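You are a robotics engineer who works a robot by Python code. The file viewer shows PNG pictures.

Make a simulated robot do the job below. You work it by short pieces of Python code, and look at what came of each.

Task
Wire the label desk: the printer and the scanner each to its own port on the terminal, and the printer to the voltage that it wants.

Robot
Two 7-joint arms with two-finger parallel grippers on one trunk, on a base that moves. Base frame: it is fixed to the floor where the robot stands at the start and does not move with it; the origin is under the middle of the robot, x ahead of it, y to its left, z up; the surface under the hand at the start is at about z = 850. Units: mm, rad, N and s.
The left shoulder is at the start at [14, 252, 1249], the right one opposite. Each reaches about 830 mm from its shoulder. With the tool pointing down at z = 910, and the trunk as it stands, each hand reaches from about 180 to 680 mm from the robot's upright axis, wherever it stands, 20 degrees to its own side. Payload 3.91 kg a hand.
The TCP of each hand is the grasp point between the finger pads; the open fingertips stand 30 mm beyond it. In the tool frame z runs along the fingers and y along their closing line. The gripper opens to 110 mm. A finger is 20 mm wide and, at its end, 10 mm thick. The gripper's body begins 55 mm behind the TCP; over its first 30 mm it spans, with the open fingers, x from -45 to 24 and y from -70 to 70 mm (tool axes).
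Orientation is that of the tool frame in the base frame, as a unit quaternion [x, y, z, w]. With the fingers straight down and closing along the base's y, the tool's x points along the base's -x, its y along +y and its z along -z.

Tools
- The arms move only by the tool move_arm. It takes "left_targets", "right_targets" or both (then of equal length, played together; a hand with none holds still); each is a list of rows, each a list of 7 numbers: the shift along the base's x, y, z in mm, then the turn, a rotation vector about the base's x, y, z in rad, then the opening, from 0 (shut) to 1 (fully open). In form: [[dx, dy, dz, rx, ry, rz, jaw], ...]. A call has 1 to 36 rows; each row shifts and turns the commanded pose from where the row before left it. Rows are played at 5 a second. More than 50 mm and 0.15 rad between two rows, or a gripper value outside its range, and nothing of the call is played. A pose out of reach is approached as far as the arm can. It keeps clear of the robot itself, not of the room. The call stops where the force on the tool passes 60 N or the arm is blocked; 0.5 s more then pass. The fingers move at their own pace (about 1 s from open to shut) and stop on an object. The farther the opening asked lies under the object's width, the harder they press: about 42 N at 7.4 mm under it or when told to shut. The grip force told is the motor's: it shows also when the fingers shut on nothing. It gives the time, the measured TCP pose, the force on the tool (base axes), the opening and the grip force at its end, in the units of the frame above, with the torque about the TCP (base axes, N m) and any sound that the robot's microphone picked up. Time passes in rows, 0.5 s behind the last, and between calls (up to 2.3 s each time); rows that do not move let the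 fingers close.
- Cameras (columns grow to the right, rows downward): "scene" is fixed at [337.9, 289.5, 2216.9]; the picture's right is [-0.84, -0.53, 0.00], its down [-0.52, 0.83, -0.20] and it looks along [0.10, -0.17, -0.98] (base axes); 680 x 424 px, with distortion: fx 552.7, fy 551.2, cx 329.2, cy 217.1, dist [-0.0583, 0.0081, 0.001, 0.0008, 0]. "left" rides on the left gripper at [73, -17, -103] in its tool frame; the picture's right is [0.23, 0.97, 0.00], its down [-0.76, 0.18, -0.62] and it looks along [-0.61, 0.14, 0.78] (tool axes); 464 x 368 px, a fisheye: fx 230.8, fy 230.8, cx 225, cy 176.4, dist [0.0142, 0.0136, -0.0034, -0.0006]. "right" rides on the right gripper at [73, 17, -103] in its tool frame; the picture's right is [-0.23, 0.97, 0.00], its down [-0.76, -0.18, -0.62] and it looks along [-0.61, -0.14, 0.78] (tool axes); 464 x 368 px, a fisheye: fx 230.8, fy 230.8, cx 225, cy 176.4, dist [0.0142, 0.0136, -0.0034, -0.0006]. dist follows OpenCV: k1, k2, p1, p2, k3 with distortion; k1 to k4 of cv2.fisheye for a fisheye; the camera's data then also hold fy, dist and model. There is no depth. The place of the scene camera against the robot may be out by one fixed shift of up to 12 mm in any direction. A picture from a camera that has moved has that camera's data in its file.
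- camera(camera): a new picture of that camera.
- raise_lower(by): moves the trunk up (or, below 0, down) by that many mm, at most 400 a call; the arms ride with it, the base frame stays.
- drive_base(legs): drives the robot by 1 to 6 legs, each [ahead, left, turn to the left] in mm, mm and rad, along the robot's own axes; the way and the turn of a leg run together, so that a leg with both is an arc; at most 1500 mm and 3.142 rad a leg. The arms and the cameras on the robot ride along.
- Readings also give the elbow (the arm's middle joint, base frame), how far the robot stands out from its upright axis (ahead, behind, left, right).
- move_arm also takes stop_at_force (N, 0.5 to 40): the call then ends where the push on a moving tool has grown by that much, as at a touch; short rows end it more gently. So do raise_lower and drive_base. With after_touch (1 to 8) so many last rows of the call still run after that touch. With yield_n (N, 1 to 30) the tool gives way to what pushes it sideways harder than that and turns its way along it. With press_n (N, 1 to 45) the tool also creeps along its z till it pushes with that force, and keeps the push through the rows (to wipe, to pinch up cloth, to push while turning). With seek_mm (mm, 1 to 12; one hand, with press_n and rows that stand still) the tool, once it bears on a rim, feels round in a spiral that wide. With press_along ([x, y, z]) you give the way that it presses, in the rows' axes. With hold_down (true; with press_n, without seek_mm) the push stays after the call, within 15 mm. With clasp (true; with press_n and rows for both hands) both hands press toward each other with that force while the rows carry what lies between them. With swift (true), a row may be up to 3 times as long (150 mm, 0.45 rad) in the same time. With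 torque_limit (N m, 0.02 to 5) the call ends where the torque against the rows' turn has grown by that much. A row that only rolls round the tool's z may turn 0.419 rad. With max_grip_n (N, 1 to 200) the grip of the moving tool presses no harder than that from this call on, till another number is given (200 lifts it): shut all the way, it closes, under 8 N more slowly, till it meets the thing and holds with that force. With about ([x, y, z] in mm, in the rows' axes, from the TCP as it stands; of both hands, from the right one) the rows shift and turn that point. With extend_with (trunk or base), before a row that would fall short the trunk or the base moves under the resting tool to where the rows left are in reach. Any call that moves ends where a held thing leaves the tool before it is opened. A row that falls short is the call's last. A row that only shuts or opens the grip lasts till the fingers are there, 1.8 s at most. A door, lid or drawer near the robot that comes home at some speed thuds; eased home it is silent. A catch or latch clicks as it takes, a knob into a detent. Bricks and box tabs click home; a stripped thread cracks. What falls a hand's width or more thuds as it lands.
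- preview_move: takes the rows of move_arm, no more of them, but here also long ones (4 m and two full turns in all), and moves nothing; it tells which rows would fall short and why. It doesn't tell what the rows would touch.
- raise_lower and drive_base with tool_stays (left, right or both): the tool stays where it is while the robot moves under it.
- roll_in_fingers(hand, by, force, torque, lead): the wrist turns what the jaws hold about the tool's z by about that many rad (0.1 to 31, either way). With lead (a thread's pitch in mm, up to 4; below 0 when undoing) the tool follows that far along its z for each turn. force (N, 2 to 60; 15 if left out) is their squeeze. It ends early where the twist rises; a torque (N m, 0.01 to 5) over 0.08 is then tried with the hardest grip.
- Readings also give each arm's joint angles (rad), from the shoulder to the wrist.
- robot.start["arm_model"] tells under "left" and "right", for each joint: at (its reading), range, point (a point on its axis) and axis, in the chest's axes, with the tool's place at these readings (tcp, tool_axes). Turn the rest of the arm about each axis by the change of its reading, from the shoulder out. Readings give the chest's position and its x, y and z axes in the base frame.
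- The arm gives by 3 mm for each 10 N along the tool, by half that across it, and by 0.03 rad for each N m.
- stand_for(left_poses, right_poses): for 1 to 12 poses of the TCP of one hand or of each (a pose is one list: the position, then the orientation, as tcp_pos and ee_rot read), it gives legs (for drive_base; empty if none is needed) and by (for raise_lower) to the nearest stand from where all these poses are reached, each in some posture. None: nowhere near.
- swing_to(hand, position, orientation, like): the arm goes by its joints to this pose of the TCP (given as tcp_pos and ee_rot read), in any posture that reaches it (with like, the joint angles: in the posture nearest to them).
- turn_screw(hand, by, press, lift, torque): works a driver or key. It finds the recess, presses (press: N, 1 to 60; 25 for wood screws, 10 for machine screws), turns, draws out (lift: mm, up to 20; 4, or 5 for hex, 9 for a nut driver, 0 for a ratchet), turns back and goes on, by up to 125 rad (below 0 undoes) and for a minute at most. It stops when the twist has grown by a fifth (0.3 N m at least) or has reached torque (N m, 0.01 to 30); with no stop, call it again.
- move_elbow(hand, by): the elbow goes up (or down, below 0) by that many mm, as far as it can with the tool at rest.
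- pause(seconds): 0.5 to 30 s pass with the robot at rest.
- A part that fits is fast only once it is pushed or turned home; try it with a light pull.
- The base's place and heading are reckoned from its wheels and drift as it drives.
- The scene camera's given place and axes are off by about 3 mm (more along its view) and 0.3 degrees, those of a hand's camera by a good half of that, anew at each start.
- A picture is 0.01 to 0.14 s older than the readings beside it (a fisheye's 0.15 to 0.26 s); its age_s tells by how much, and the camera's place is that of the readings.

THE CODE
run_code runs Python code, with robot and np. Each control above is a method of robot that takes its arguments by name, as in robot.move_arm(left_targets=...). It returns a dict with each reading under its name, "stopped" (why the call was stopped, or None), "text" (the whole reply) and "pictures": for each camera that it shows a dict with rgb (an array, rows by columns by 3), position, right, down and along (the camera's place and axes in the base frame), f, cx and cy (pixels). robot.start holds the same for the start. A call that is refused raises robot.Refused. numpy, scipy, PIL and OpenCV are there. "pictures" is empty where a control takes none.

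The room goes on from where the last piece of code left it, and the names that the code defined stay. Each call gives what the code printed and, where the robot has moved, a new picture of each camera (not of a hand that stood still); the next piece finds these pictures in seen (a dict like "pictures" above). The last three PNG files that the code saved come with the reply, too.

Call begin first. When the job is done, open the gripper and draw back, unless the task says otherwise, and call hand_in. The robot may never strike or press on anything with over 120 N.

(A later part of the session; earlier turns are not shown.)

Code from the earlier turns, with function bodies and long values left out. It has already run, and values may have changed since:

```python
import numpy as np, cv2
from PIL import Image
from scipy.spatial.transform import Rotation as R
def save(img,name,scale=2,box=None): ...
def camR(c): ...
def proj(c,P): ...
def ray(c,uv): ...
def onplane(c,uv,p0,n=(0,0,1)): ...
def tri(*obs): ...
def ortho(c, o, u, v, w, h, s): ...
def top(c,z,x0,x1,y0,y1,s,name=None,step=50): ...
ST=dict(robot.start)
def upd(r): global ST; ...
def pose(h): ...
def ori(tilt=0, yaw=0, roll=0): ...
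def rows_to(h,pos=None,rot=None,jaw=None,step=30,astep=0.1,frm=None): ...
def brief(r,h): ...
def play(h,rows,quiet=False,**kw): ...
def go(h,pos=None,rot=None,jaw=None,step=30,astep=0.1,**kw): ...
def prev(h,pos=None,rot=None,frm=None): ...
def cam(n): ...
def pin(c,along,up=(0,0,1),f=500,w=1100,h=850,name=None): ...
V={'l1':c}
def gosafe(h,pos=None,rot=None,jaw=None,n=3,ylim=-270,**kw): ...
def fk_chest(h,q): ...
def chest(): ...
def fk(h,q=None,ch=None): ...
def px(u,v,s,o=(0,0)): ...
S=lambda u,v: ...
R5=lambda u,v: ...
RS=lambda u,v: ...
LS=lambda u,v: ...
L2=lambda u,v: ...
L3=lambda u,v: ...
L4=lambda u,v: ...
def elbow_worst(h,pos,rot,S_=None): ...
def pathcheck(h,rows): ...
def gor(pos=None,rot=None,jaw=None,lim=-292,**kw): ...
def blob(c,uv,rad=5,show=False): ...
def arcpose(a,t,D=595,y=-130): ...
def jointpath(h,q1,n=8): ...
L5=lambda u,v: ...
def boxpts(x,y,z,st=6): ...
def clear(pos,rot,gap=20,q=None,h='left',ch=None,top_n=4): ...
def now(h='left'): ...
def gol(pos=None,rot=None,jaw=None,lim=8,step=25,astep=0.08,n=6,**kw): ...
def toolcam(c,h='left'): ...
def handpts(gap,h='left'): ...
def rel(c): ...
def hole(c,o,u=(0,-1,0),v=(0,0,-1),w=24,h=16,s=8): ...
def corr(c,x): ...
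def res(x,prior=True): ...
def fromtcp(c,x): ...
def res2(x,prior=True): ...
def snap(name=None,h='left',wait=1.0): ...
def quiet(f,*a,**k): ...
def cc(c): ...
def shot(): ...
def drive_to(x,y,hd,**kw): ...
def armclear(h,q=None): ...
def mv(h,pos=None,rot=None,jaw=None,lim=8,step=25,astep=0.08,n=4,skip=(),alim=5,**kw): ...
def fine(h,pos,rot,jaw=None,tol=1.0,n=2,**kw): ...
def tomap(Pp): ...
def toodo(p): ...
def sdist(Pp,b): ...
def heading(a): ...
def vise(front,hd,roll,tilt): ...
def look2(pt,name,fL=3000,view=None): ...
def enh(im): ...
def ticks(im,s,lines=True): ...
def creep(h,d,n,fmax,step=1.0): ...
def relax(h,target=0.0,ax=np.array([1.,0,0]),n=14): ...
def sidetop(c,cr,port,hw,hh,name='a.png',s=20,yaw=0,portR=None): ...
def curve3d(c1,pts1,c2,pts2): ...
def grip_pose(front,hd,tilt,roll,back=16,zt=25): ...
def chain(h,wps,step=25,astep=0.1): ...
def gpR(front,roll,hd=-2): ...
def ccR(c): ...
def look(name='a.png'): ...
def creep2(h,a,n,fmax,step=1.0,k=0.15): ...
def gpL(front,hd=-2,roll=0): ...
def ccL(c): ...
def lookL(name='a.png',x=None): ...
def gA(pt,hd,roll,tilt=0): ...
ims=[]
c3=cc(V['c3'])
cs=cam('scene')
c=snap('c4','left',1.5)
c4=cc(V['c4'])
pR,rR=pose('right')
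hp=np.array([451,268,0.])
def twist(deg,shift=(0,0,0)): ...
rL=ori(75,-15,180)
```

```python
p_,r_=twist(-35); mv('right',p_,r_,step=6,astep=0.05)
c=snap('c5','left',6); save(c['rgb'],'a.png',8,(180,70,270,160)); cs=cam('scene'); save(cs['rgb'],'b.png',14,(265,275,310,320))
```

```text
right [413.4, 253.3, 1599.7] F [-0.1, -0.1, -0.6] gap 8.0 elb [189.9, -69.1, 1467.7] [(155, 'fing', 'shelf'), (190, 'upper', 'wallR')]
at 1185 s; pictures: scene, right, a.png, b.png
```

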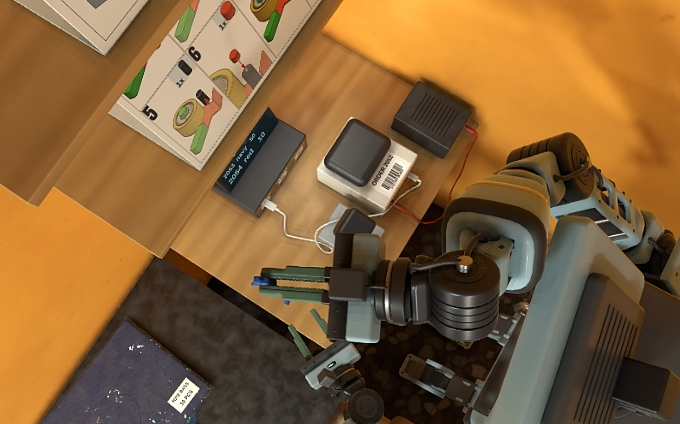

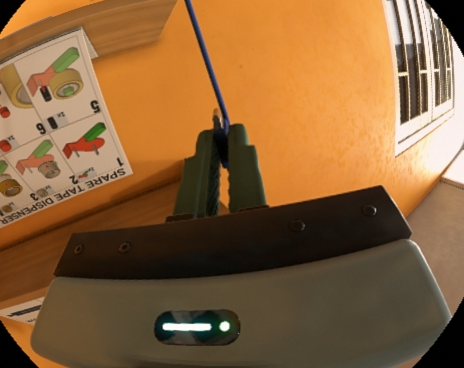

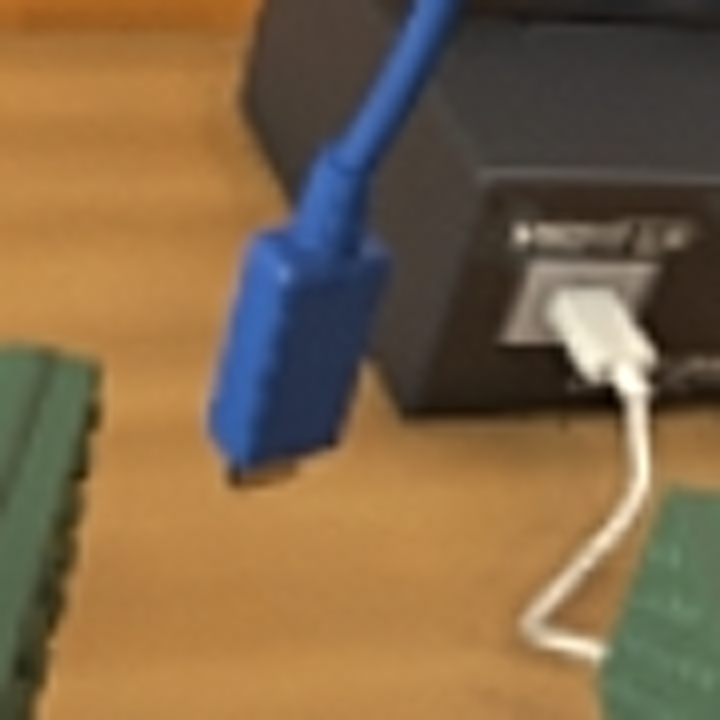

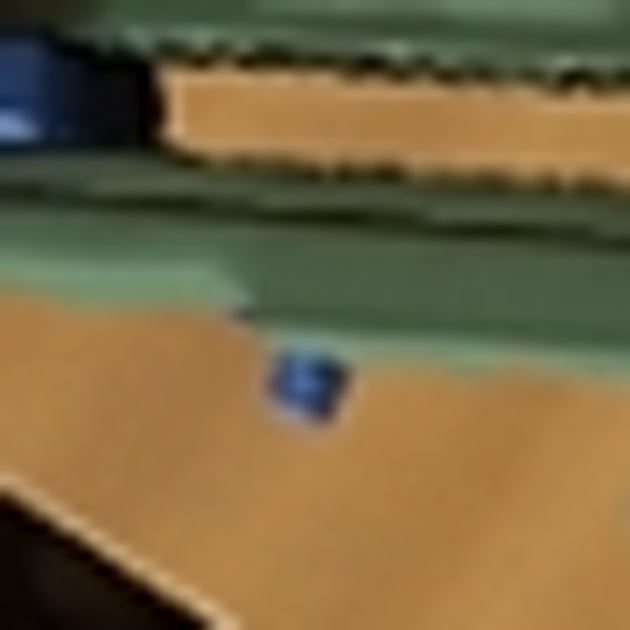

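```python
wps=[([370,340,1090],ori(70,-20,-90)),([370,340,1090],ori(65,-5,0)),([365,320,1085],ori(72,5,90)),([370,262,1076],ori(75,7,179.9))]
print(chain('left',wps,astep=0.2))
```

```text
([8, 16, 24, 32], 'left hand would fall short: row 7, 8, 9, 10, 11, 12, 13, 14, 15, 16, 17, 18, 19, 20, 21, 22, 23, 24, 25, 26, 27, 28 (row 7: joint 3, 5 at its end (1 is at the shoulder); short by 7.0 mm and 0.209 rad; another posture of the arm reaches the last pose; with extend_with the robot looks for a place from which the rows are in reach)', None)
at 1185 s; pictures: scene
```

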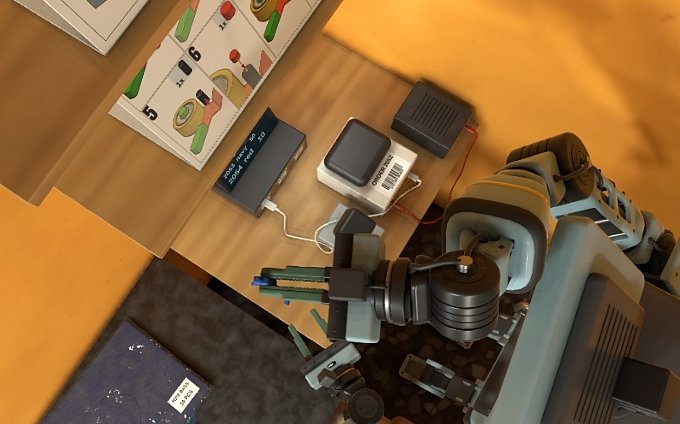

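```python
mv('left',[405,370,1085],ori(75,-68,180),step=15,astep=0.08); print(ST['left_joint angles'])
mv('left',[395,400,1100],ori(70,-68,-90),step=20)
mv('left',[380,400,1100],ori(35,-55,0),step=20); print(ST['left_joint angles'])
wps=[([365,370,1100],ori(25,0,0)),([375,360,1100],ori(60,7,0)),([370,330,1090],ori(70,7,90)),([370,262,1076],ori(75,7,179.9))]
print(chain('left',wps,astep=0.2))
```

```text
left [406.0, 373.7, 1085.9] F [-0.2, 0.4, -0.5] gap 43.7 elb [63.4, 688.8, 1161.3] [(137, 'fore', 'chair'), (144, 'upper', 'chair')]
[0.916, 1.196, -0.93, 1.838, 2.491, -0.639, 1.829]
left [393.5, 398.5, 1099.8] F [-0.7, 0.9, 0.3] gap 43.7 elb [42.9, 689.5, 1153.9] [(135, 'fore', 'chair'), (140, 'upper', 'chair')]
left [380.7, 400.2, 1099.9] F [0.0, 0.2, 0.5] gap 43.7 elb [89.2, 682.1, 1177.0] [(158, 'fore', 'chair'), (163, 'upper', 'chair')]
[1.079, 1.152, -0.785, 2.049, 1.527, -1.237, -0.159]
([5, 9, 17, 25], 'every row is in reach', None)
at 1202 s; pictures: scene, left
```

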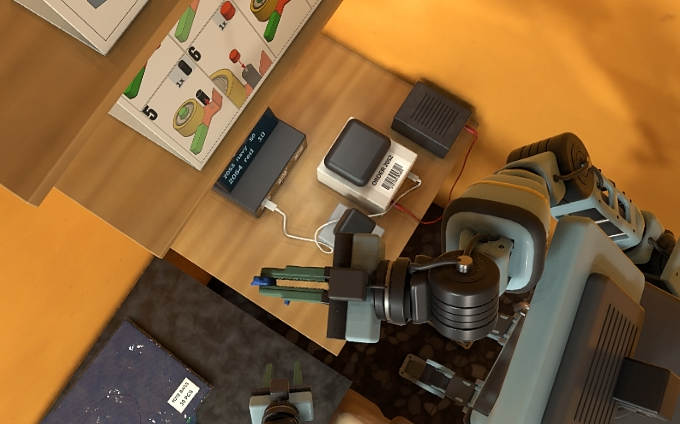

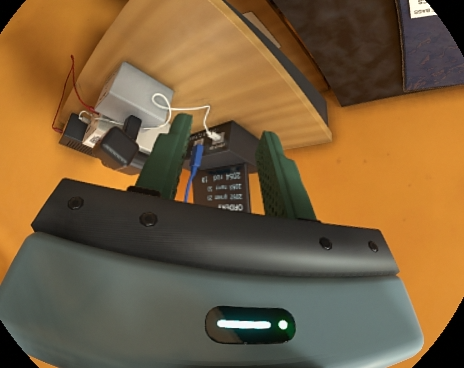

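```python
for p_,r_ in wps: mv('left',p_,r_,step=20,astep=0.1)
print(ST['left_joint angles'])
c=snap('c6','left',1.5); save(c['rgb'],'a.png',8,(180,70,270,160))
```

```text
left [364.5, 370.0, 1098.7] F [-0.5, 0.3, -0.3] gap 43.7 elb [158.7, 627.8, 1155.9] [(151, 'fore', 'chair'), (156, 'upper', 'chair')]
left [375.2, 359.9, 1103.1] F [1.2, 0.8, 0.5] gap 43.7 elb [138.9, 630.7, 1129.7] [(117, 'fore', 'chair'), (122, 'upper', 'chair')]
left [370.9, 329.1, 1088.7] F [0.2, 0.3, 0.2] gap 43.7 elb [179.2, 613.3, 1179.1] [(168, 'fore', 'chair'), (182, 'upper', 'chair')]
left [367.1, 262.5, 1073.9] F [-0.3, -0.9, -0.2] gap 43.7 elb [260.1, 507.5, 1251.7] [(109, 'body', 'head'), (123, 'fing', 'head')]
[1.777, 0.469, -2.119, 2.327, 0.11, -1.887, -1.028]
at 1219 s; pictures: scene, left, a.png
```

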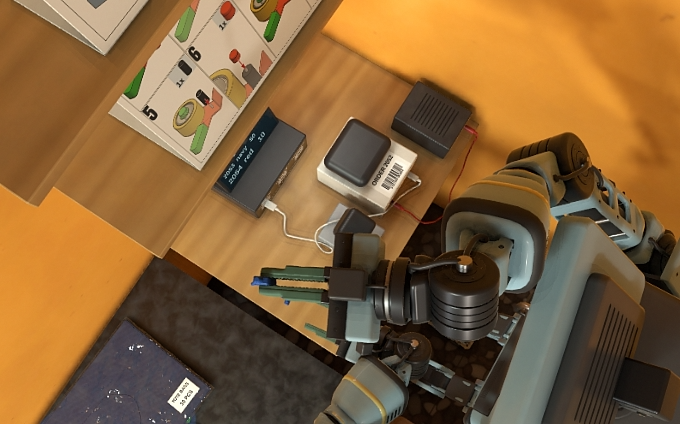

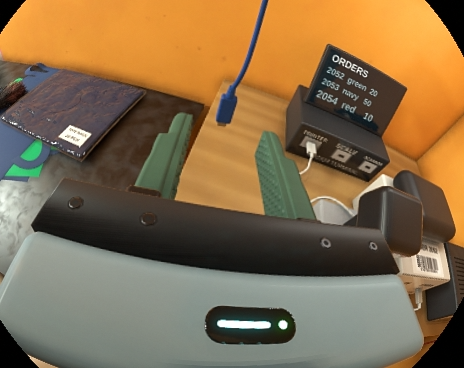

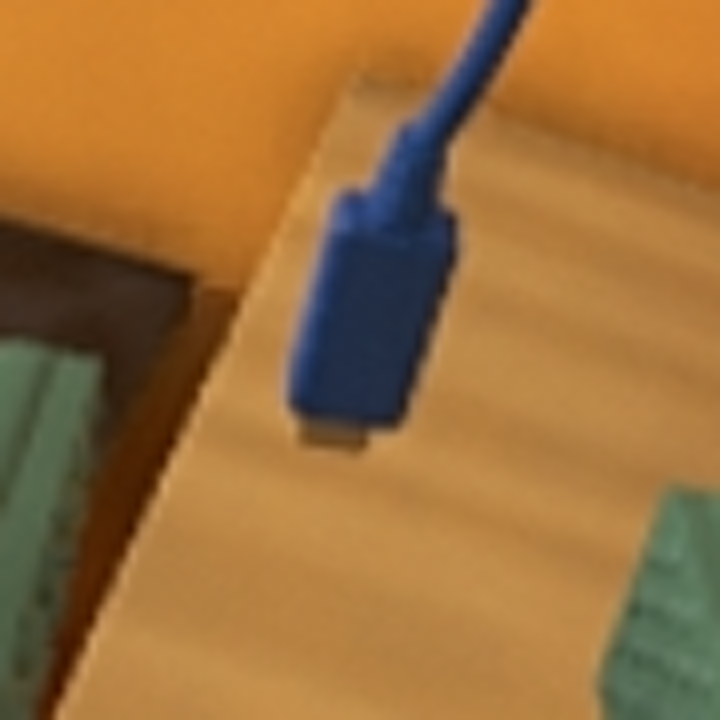

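```python
from scipy.optimize import minimize
def plug_axes(az,t1,t2):
    # d: toward tip (down), n: approach direction (flat normal), w: wide
    Rz=R.from_euler('z',az,degrees=True)*R.from_euler('xy',[t1,t2],degrees=True)
    M=Rz.as_matrix(); return -M[:,2],M[:,0],M[:,1]
def bluemask(c):
    g=c['rgb'].astype(float); return np.clip(((g[...,2]-g[...,0])/(g[...,2]+g[...,0]+1)+0.15)/0.5,0,1)
def fitplug(views,x0,dims,name='a.png',free=False):
    S=6; data=[]
    for c in views:
        u=proj(c,np.array(x0[:3])+[0,0,14]); u0,v0=int(u[0])-28,int(u[1])-32
        m=cv2.resize(bluemask(c)[v0:v0+64,u0:u0+56].astype(np.float32),None,fx=S,fy=S,interpolation=cv2.INTER_CUBIC); data.append((c,u0,v0,m))
    def polys(x,c,u0,v0):
        d,n,w=plug_axes(*x[3:6]); f=np.array(x[:3]); W,T,L=dims if not free else x[6:9]
        B=np.array([f-d*l+w*a*W/2+n*b*T/2 for l in(0,L) for a in(-1,1) for b in(-1,1)])
        th=np.linspace(0,6.28,12); N=np.vstack([f-d*l+r_*(np.outer(np.cos(th),w)+np.outer(np.sin(th),n)) for l,r_ in((L,3.7),(L+11,2.7))])
        cv=lambda P_:((proj(c,P_)-[u0,v0]+0.5)*S-0.5)
        return cv(B),cv(N),cv(f-d*(L+7))
    def cost(x):
        e=0
        for c,u0,v0,m in data:
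            B,N,q=polys(x,c,u0,v0); im=np.zeros(m.shape,np.uint8)
            for Q in(B,N): cv2.fillConvexPoly(im,cv2.convexHull((Q*16).astype(np.int32)),255,cv2.LINE_AA,4)
            im=cv2.GaussianBlur(im.astype(np.float32)/255,(0,0),3.5); r0=int(polys(x0,c,u0,v0)[2][1])
            e+=((im-m)[max(r0,0):]**2).sum()
        return e
    x=np.array(x0,float); st=np.array([2,2,2,8,3,3,1,1,1][:len(x)],float)
    for it in range(2):
        r=minimize(cost,x,method='Nelder-Mead',options=dict(initial_simplex=np.vstack([x,x+np.diag(st)]),xatol=0.03,fatol=0.3,maxfev=900)); x=r.x; st=st*0.5
    out=[]
    for c,u0,v0,m in data:
        im=cv2.resize(c['rgb'][v0:v0+64,u0:u0+56],None,fx=10,fy=10,interpolation=cv2.INTER_CUBIC); B=((polys(x,c,u0,v0)[0]+0.5)*10/S).astype(int)
        for i in range(8):
            for j in range(i):
                if bin(i^j).count('1')==1: cv2.line(im,tuple(B[i].tolist()),tuple(B[j].tolist()),(255,255,0),1)
        out.append(im)
    Image.fromarray(np.hstack(out)).save(name); print(x.round(1),round(r.fun)); return x
c5,c6=cc(V['c5']),cc(V['c6'])
f0,_=tri((c5,(180+265/8,70+475/8)),(c6,(180+333/8,70+440/8))); print(f0,_)
xC=fitplug([c5,c6],[*(f0+[0,0,6]),15,0,0,14,8,28],None,free=True)
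```

```text
[ 453.4  269.3 1027. ] [0.1, 0.1]
[ 454.8  270.3 1033.4    9.1   -0.    -2.5   11.8    7.2   26.5] 460
at 1219 s; pictures: a.png
```

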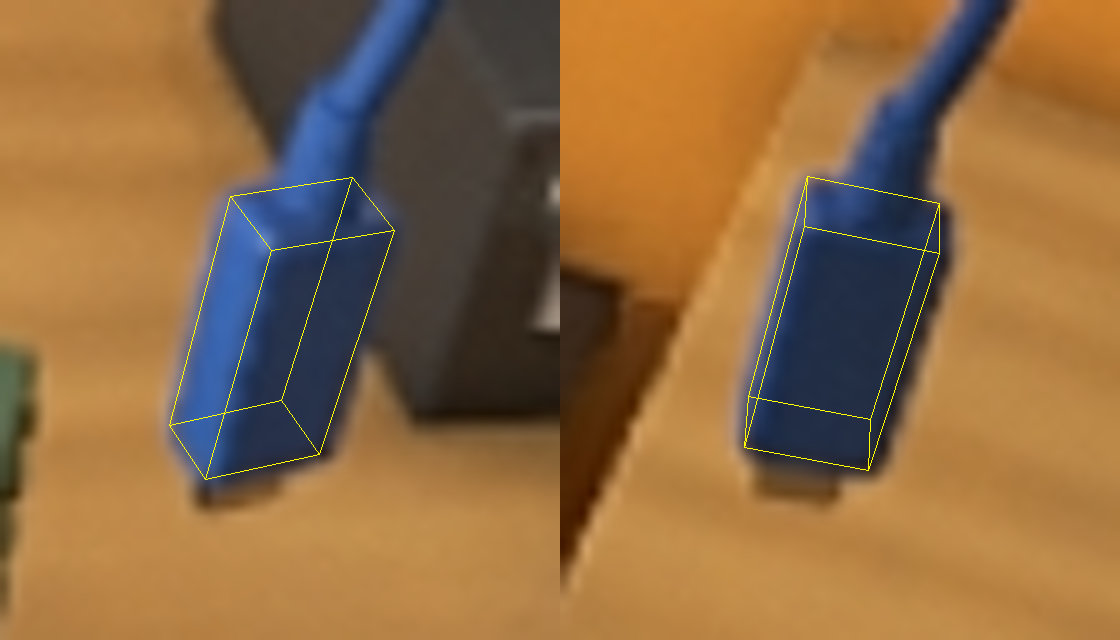

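```python
Pf=np.array([454.3,269.8,1033.0]); rL=ori(75,13,180); zt=rL.as_matrix()[:,2]
print(chain('left',[(Pf+[0,0,18]-55*zt,ori(75,10,180)),(Pf+[0,0,18]-22*zt,rL)],step=10))
mv('left',Pf+[0,0,18]-55*zt,ori(75,10,180),step=10,jaw=0.33)
mv('left',Pf+[0,0,18]-22*zt,rL,step=8); fine('left',Pf+[0,0,18]-22*zt,rL)
c7=cc(snap('c7','left',1.0)); print(ST['left_joint angles'])
def drawplug(c,x,dims,name='a.png',s=11):
    d,n,w=plug_axes(*x[3:6]); f=np.array(x[:3]); W,T,L=dims
    u=proj(c,f-d*14); u0,v0=int(u[0])-45,int(u[1])-42
    im=cv2.resize(enh(c['rgb'][v0:v0+80,u0:u0+90]),None,fx=s,fy=s,interpolation=cv2.INTER_CUBIC)
    B=np.array([f-d*l+w*a*W/2+n*b*T/2 for l in(0,L) for a in(-1,1) for b in(-1,1)]); B=((proj(c,B)-[u0,v0]+0.5)*s).astype(int)
    for i in range(8):
        for j in range(i):
            if bin(i^j).count('1')==1: cv2.line(im,tuple(B[i].tolist()),tuple(B[j].tolist()),(255,255,0),1)
    Image.fromarray(im).save(name)
drawplug(c7,[*Pf,13,0,0],(13.5,7.5,27))
```

```text
([4, 8], 'every row is in reach', None)
left [403.2, 258.4, 1066.9] F [-0.2, 0.5, -0.4] gap 35.7 elb [259.5, 499.4, 1255.5] [(88, 'body', 'head'), (117, 'fing', 'head')]
left [432.4, 265.3, 1056.3] F [-0.4, 0.5, -0.1] gap 35.7 elb [259.9, 498.4, 1246.4] [(81, 'body', 'head'), (96, 'wrist', 'head')]
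left fine [433.9, 265.5, 1056.7] [-1.2, 0.2, 0.3]
[1.751, 0.436, -2.093, 2.068, 0.157, -1.758, -1.03]
at 1225 s; pictures: scene, left, a.png
```

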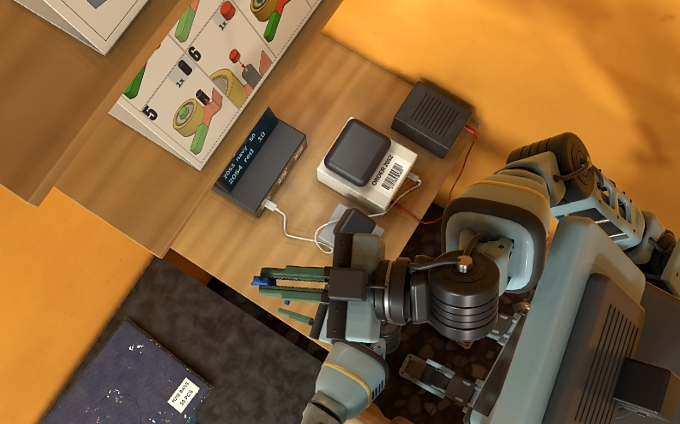

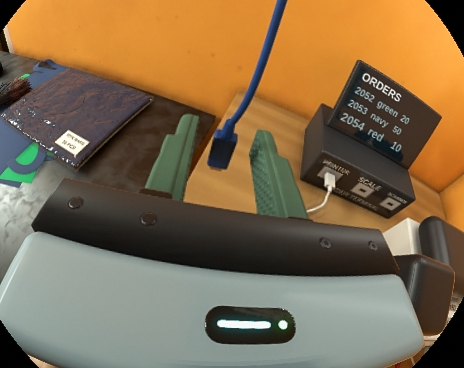

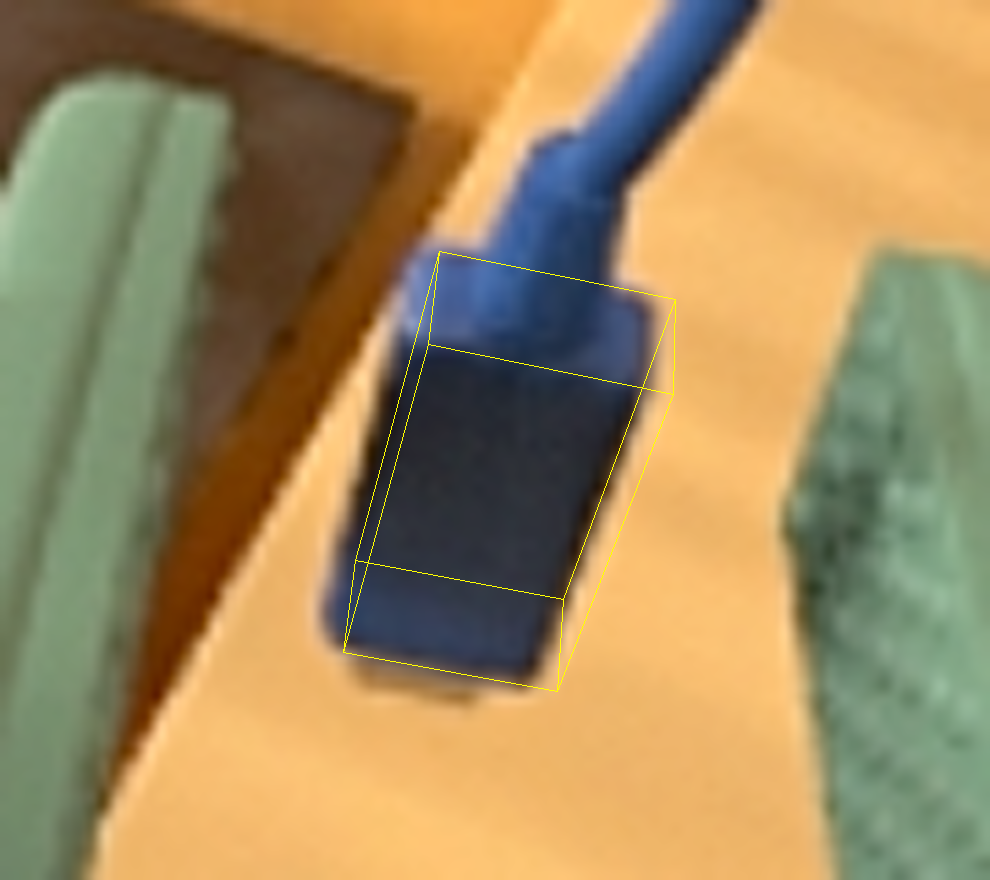

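```python
play('left',[list(1.3*heading(103))+[0,0,0,0.2]]+[[0,0,0,0,0,0,0.2]]*4,quiet=True,max_grip_n=10)
r=play('left',[[0,0,0,0,0,0,0.0]]*6,quiet=True,max_grip_n=10); print(r['left_finger_gap'],r['left_gripper_force'])
r=play('left',[[0,0,0,0,0,0,0.0]]*4,quiet=True,max_grip_n=42); print(r['left_finger_gap'],r['left_gripper_force'],r['left_wrist_force'])
c8=cc(snap('c8','left',1.0)); pL,rL_=pose('left')
CF=rL_.as_matrix().T@(np.array([0,0,-18.])+22*rL_.as_matrix()[:,2]); print(CF)
drawplug(c8,[*(pL+rL_.as_matrix()@CF),13,0,0],(13.5,7.5,27))
```

```text
13.7 6.8
12.6 40.3 [0.4, -0.6, 0.5]
[-1.73893516e+01  3.77943309e-03  2.66487027e+01]
at 1230 s; pictures: scene, left, a.png
```

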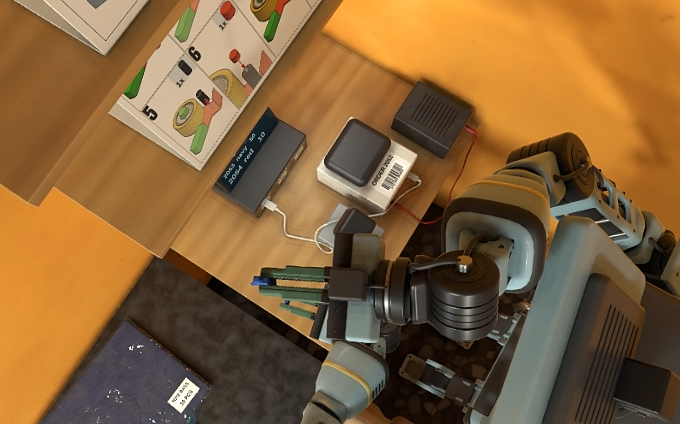

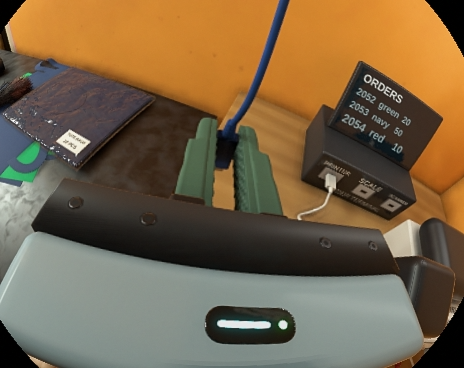

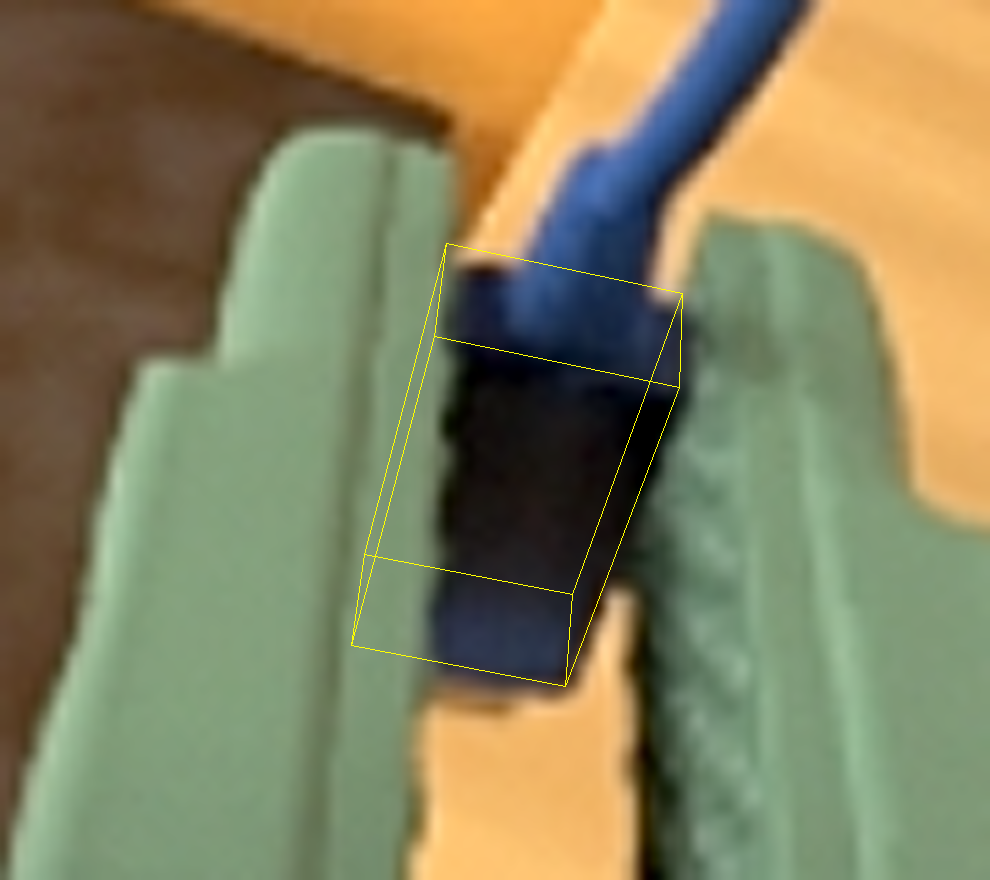

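```python
mv('right',[420,230,1520],ori(68,40),step=15)
mv('left',[430,280,1110],ori(75,8,180),step=15)
drive_to(-270,145,-0.02)
print(pose('left')[0],pose('right')[0],armclear('left'))
mv('right',[235,120,1380],ori(55,25),step=20)
mv('right',[250,60,1200],ori(45,15),step=20)
print(chain('left',[([235,330,1130],ori(70,0,90)),([235,340,1160],ori(55,-10,0))],astep=0.15))
mv('left',[235,330,1130],ori(70,0,90),step=15)
mv('left',[235,340,1160],ori(55,-10,0),step=15)
c=snap('l1','left',1); save(c['rgb'],'a.png',2); print(ST['left_joint angles'],ST['right_joint angles'])
```

```text
right [421.2, 230.6, 1521.4] F [-0.9, -0.3, -1.0] gap 8.0 elb [227.7, -130.9, 1414.2] [(148, 'fing', 'shelf'), (168, 'body', 'shelf')]
left [432.5, 280.0, 1110.5] F [0.1, 0.2, -0.6] gap 12.6 elb [243.0, 532.9, 1288.2] [(113, 'body', 'head'), (142, 'wrist', 'head')]
drive None [-273.0, 142.3, -0.018] dt 2.2 [531.0, 280.0, 480.0, 335.0] []
[ 227.1  285.3 1110.2] [ 215.5  234.9 1520.7] (174, 'fore', 'chair')
right [233.2, 122.3, 1379.8] F [0.4, -0.6, 1.1] gap 8.0 elb [27.0, -217.3, 1360.6] [(85, 'fore', 'wallR'), (90, 'upper', 'wallR')]
right [249.5, 56.5, 1199.1] F [0.7, 0.5, 0.1] gap 8.0 elb [23.2, -267.2, 1272.9] [(35, 'fore', 'wallR'), (40, 'upper', 'wallR')]
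([11, 22], 'every row is in reach', None)
left [233.9, 328.5, 1128.0] F [0.0, 0.7, -0.8] gap 12.6 elb [-25.3, 624.5, 1208.5] [(161, 'body', 'chair'), (175, 'wrist', 'chair')]
left [236.5, 338.9, 1159.6] F [0.7, -0.1, -0.1] gap 12.8 elb [-42.2, 637.8, 1183.0] [(165, 'fore', 'chair'), (170, 'upper', 'chair')]
[1.354, 0.911, -1.075, 2.196, 0.682, -1.344, 1.03] [1.782, 0.559, -1.391, 1.913, 0.995, -1.37, 1.1]
at 1258 s; pictures: scene, right, left, a.png
```

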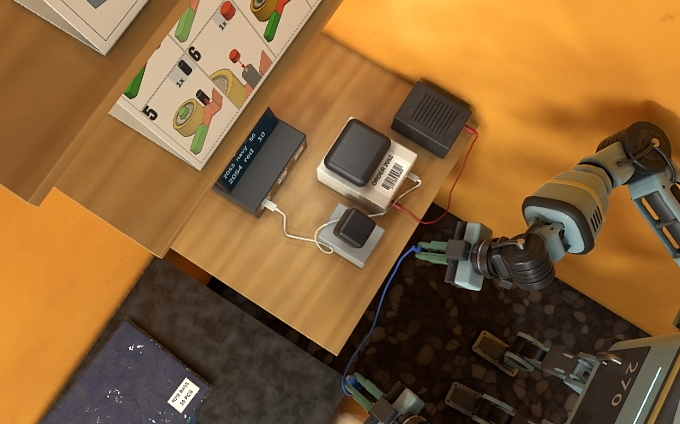

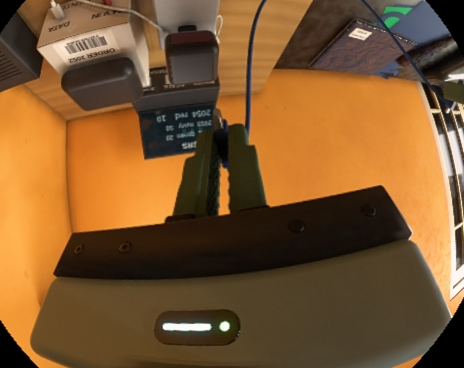

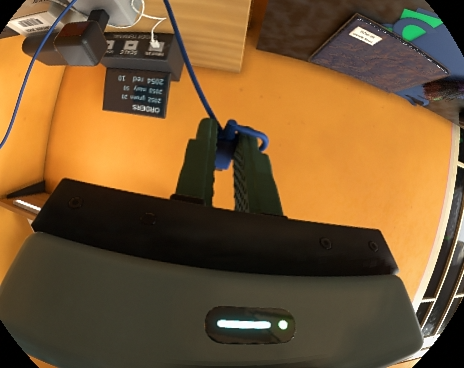

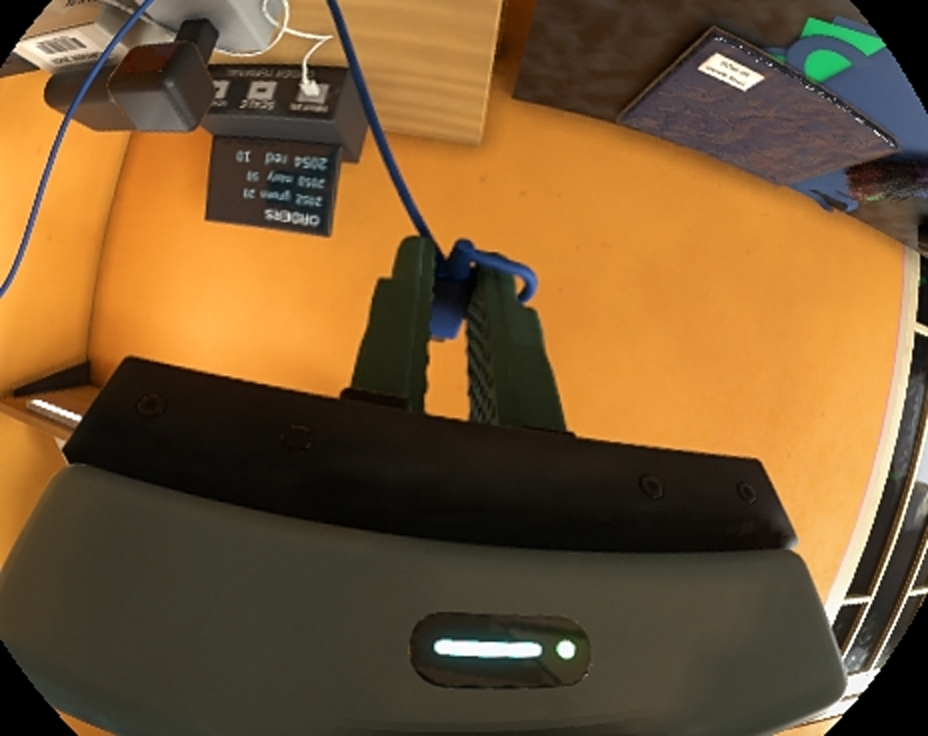

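```python
mv('left',[235,340,1140],ori(5,20,0),step=15)
c=snap('l1','left',1); save(c['rgb'],'a.png',5,(150,60,320,220))
```

```text
left [236.7, 339.2, 1140.5] F [0.6, 0.2, 0.3] gap 12.8 elb [28.3, 560.7, 1254.5] [(219, 'fing', 'chair'), (236, 'fore', 'chair')]
at 1263 s; pictures: scene, left, a.png
```

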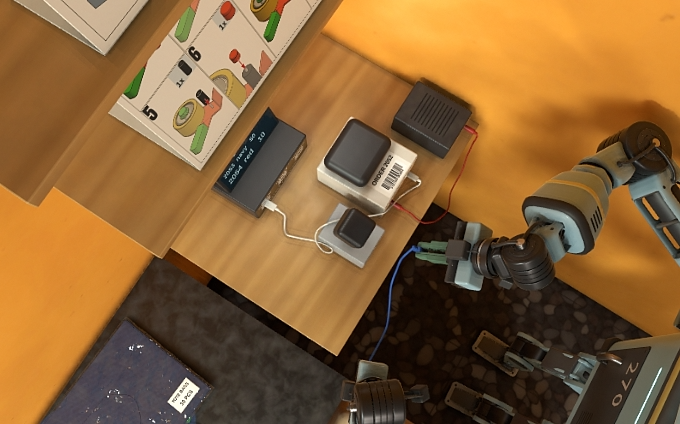

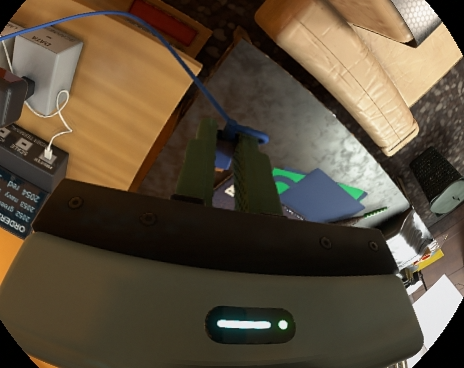

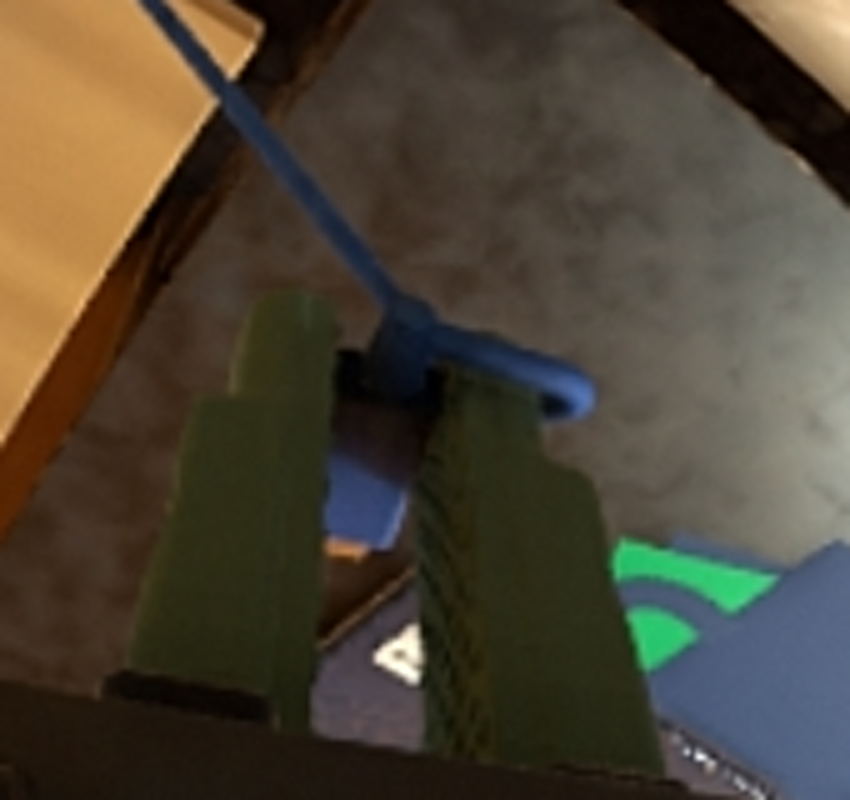

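```python
mv('left',[195,335,1200],ori(15,0,0),step=15)
mv('right',[300,235,1170],ori(55,58),step=15)
c=snap('m3','right',1); save(c['rgb'],'a.png',2)
pL,rLL=pose('left'); M=rLL.as_matrix(); o=pL+M@CF; print(pL,o,c['position'])
im=ticks(enh(ortho(c,o,[1,0,0],[0,0,-1],100,70,10)),10); Image.fromarray(im).save('b.png')
```

```text
left [194.0, 337.1, 1199.9] F [-0.5, -0.6, -0.3] gap 12.7 elb [5.1, 588.8, 1276.3] [(240, 'upper', 'chair'), (248, 'fing', 'chair')]
right [299.7, 237.1, 1170.0] F [0.0, -0.4, 0.4] gap 8.0 elb [62.5, -158.3, 1233.4] [(147, 'fore', 'wallR'), (152, 'upper', 'wallR')]
[ 195.4  337.5 1200.6] [ 219.02655713  337.55212986 1179.28507567] [ 218.9  138.7 1171.1]
at 1270 s; pictures: scene, right, left, a.png, b.png
```

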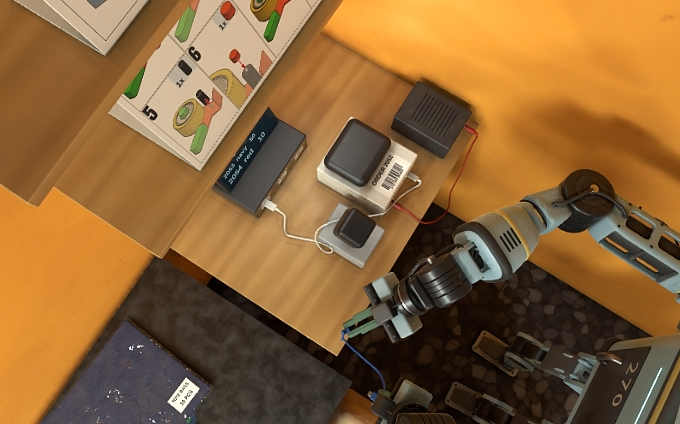

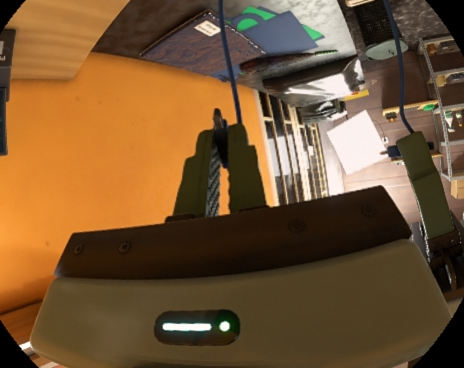

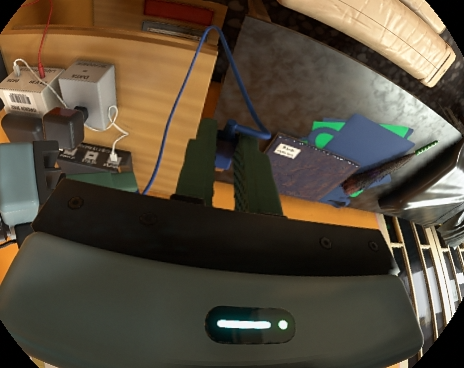

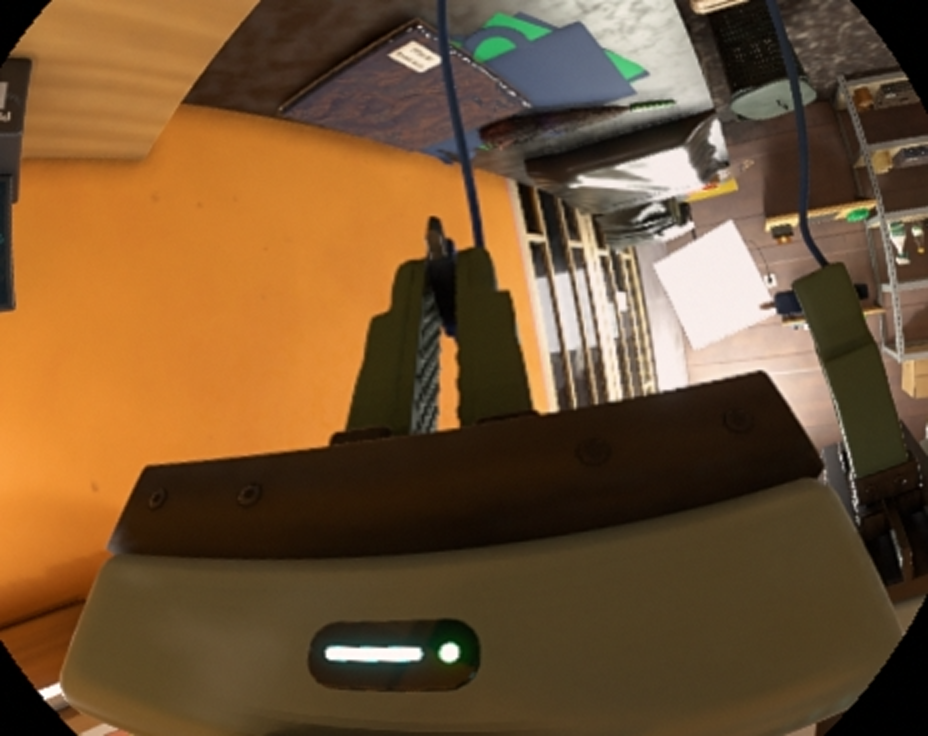

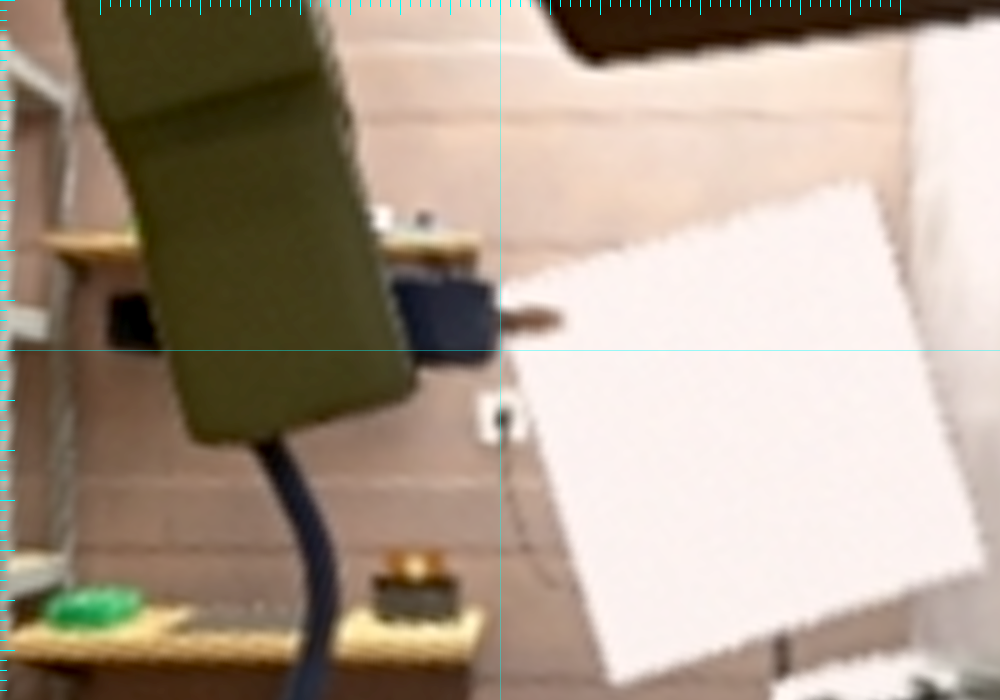

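```python
CF=ori(15,0).as_matrix().T@np.array([23.2,0,-18.3]); print(CF)
mv('right',[265,110,1140],ori(35,15),step=20)
print(chain('left',[([230,310,1400],ori(55,-40)),([245,200,1585],ori(75,-55))]))
mv('left',[230,310,1400],ori(55,-40),step=20)
mv('left',[245,200,1585],ori(75,-55),step=20)
print(chain('right',[([225,190,1040],ori(28,-15))]))
mv('right',[225,190,1045],ori(28,-15),step=10,stop_at_force=3)
c=snap('l1','left',1); save(c['rgb'],'a.png',2)
c=snap('r1','right',0); save(c['rgb'],'b.png',2)
```

```text
[-17.67309064   0.          23.68104447]
right [264.4, 109.8, 1140.5] F [0.1, 0.2, -0.7] gap 8.0 elb [51.3, -205.0, 1262.2] [(97, 'fore', 'wallR'), (102, 'upper', 'wallR')]
([10, 19], 'every row is in reach', None)
left [229.4, 309.5, 1398.7] F [0.4, 0.3, 0.0] gap 12.7 elb [-12.5, 608.0, 1305.2] [(239, 'upper', 'chair'), (285, 'fore', 'chair')]
left [245.6, 198.5, 1587.5] F [0.0, 0.5, -0.5] gap 12.7 elb [33.8, 489.9, 1385.1] [(238, 'upper', 'chair'), (324, 'fing', 'shelf')]
([6], 'every row is in reach', -189)
right [226.7, 192.0, 1048.0] F [-0.6, -0.1, -0.1] gap 8.0 elb [60.0, -80.9, 1216.3] [(141, 'fing', 'head'), (153, 'fing', 'scn')]
at 1292 s; pictures: scene, right, left, a.png, b.png
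```

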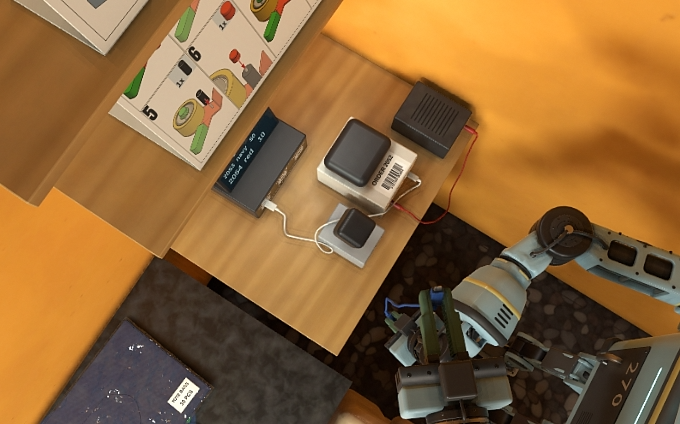

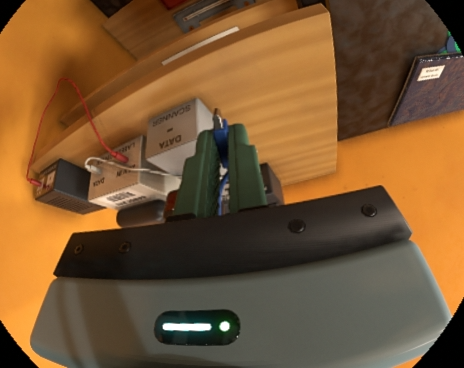

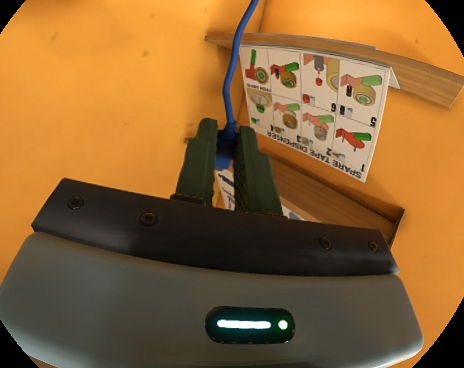

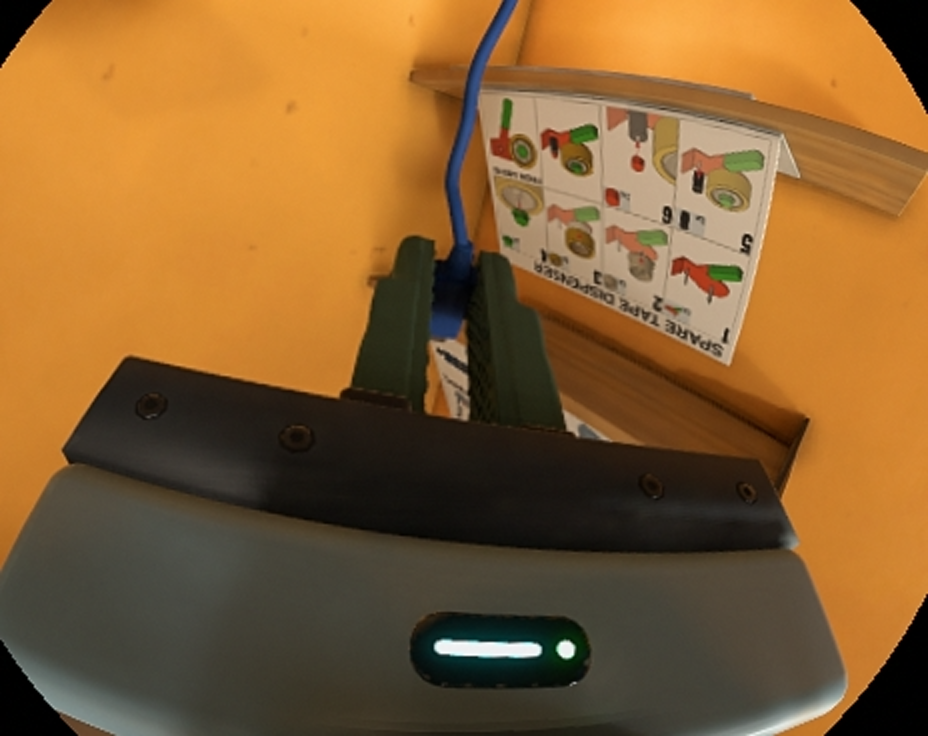

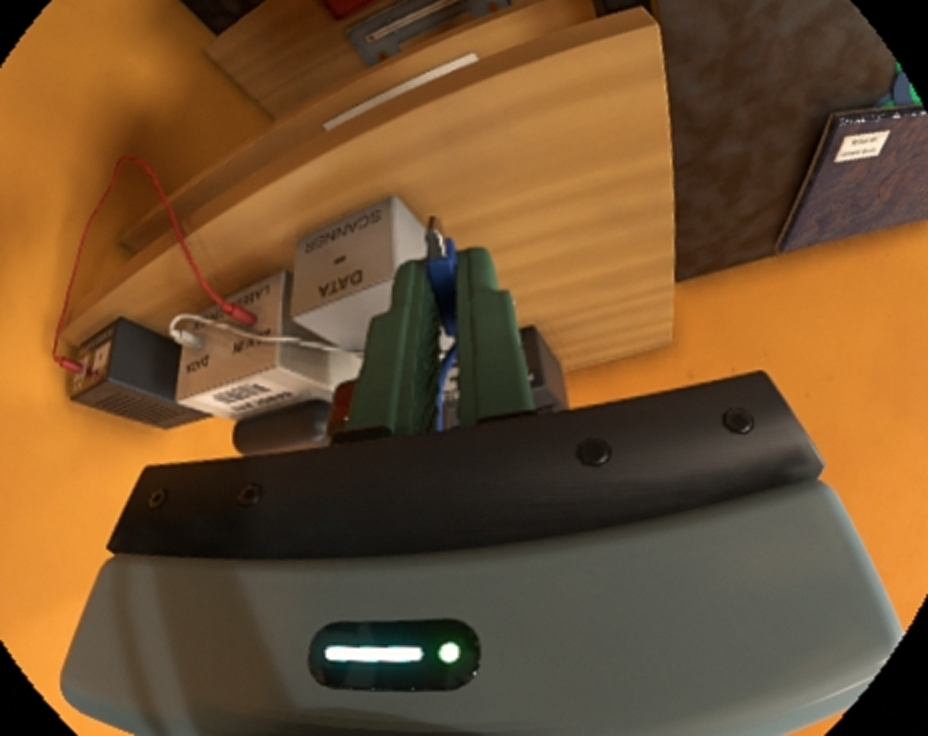

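```python
mv('right',[225,190,1034],ori(28,-15),step=4,stop_at_force=2)
r=play('right',[[0,0,0,0,0,0,0.36]]*6,quiet=True); print(r['right_finger_gap'],[l for l in r['text'].split('\n') if 'heard' in l])
mv('right',[205,195,1065],ori(28,-15),step=8)
c=snap('a1','right',2); save(c['rgb'],'b.png',2)
```

```text
right [224.9, 189.0, 1032.6] F [-0.3, 0.4, 1.7] gap 8.0 elb [62.0, -88.0, 1212.5] [(141, 'fing', 'head'), (144, 'fing', 'scn')]
39.9 []
right [204.4, 195.4, 1064.5] F [-0.8, -1.0, -0.5] gap 39.9 elb [62.8, -84.1, 1225.5] [(160, 'fing', 'head'), (178, 'fing', 'scn')]
at 1298 s; pictures: scene, right, b.png
```

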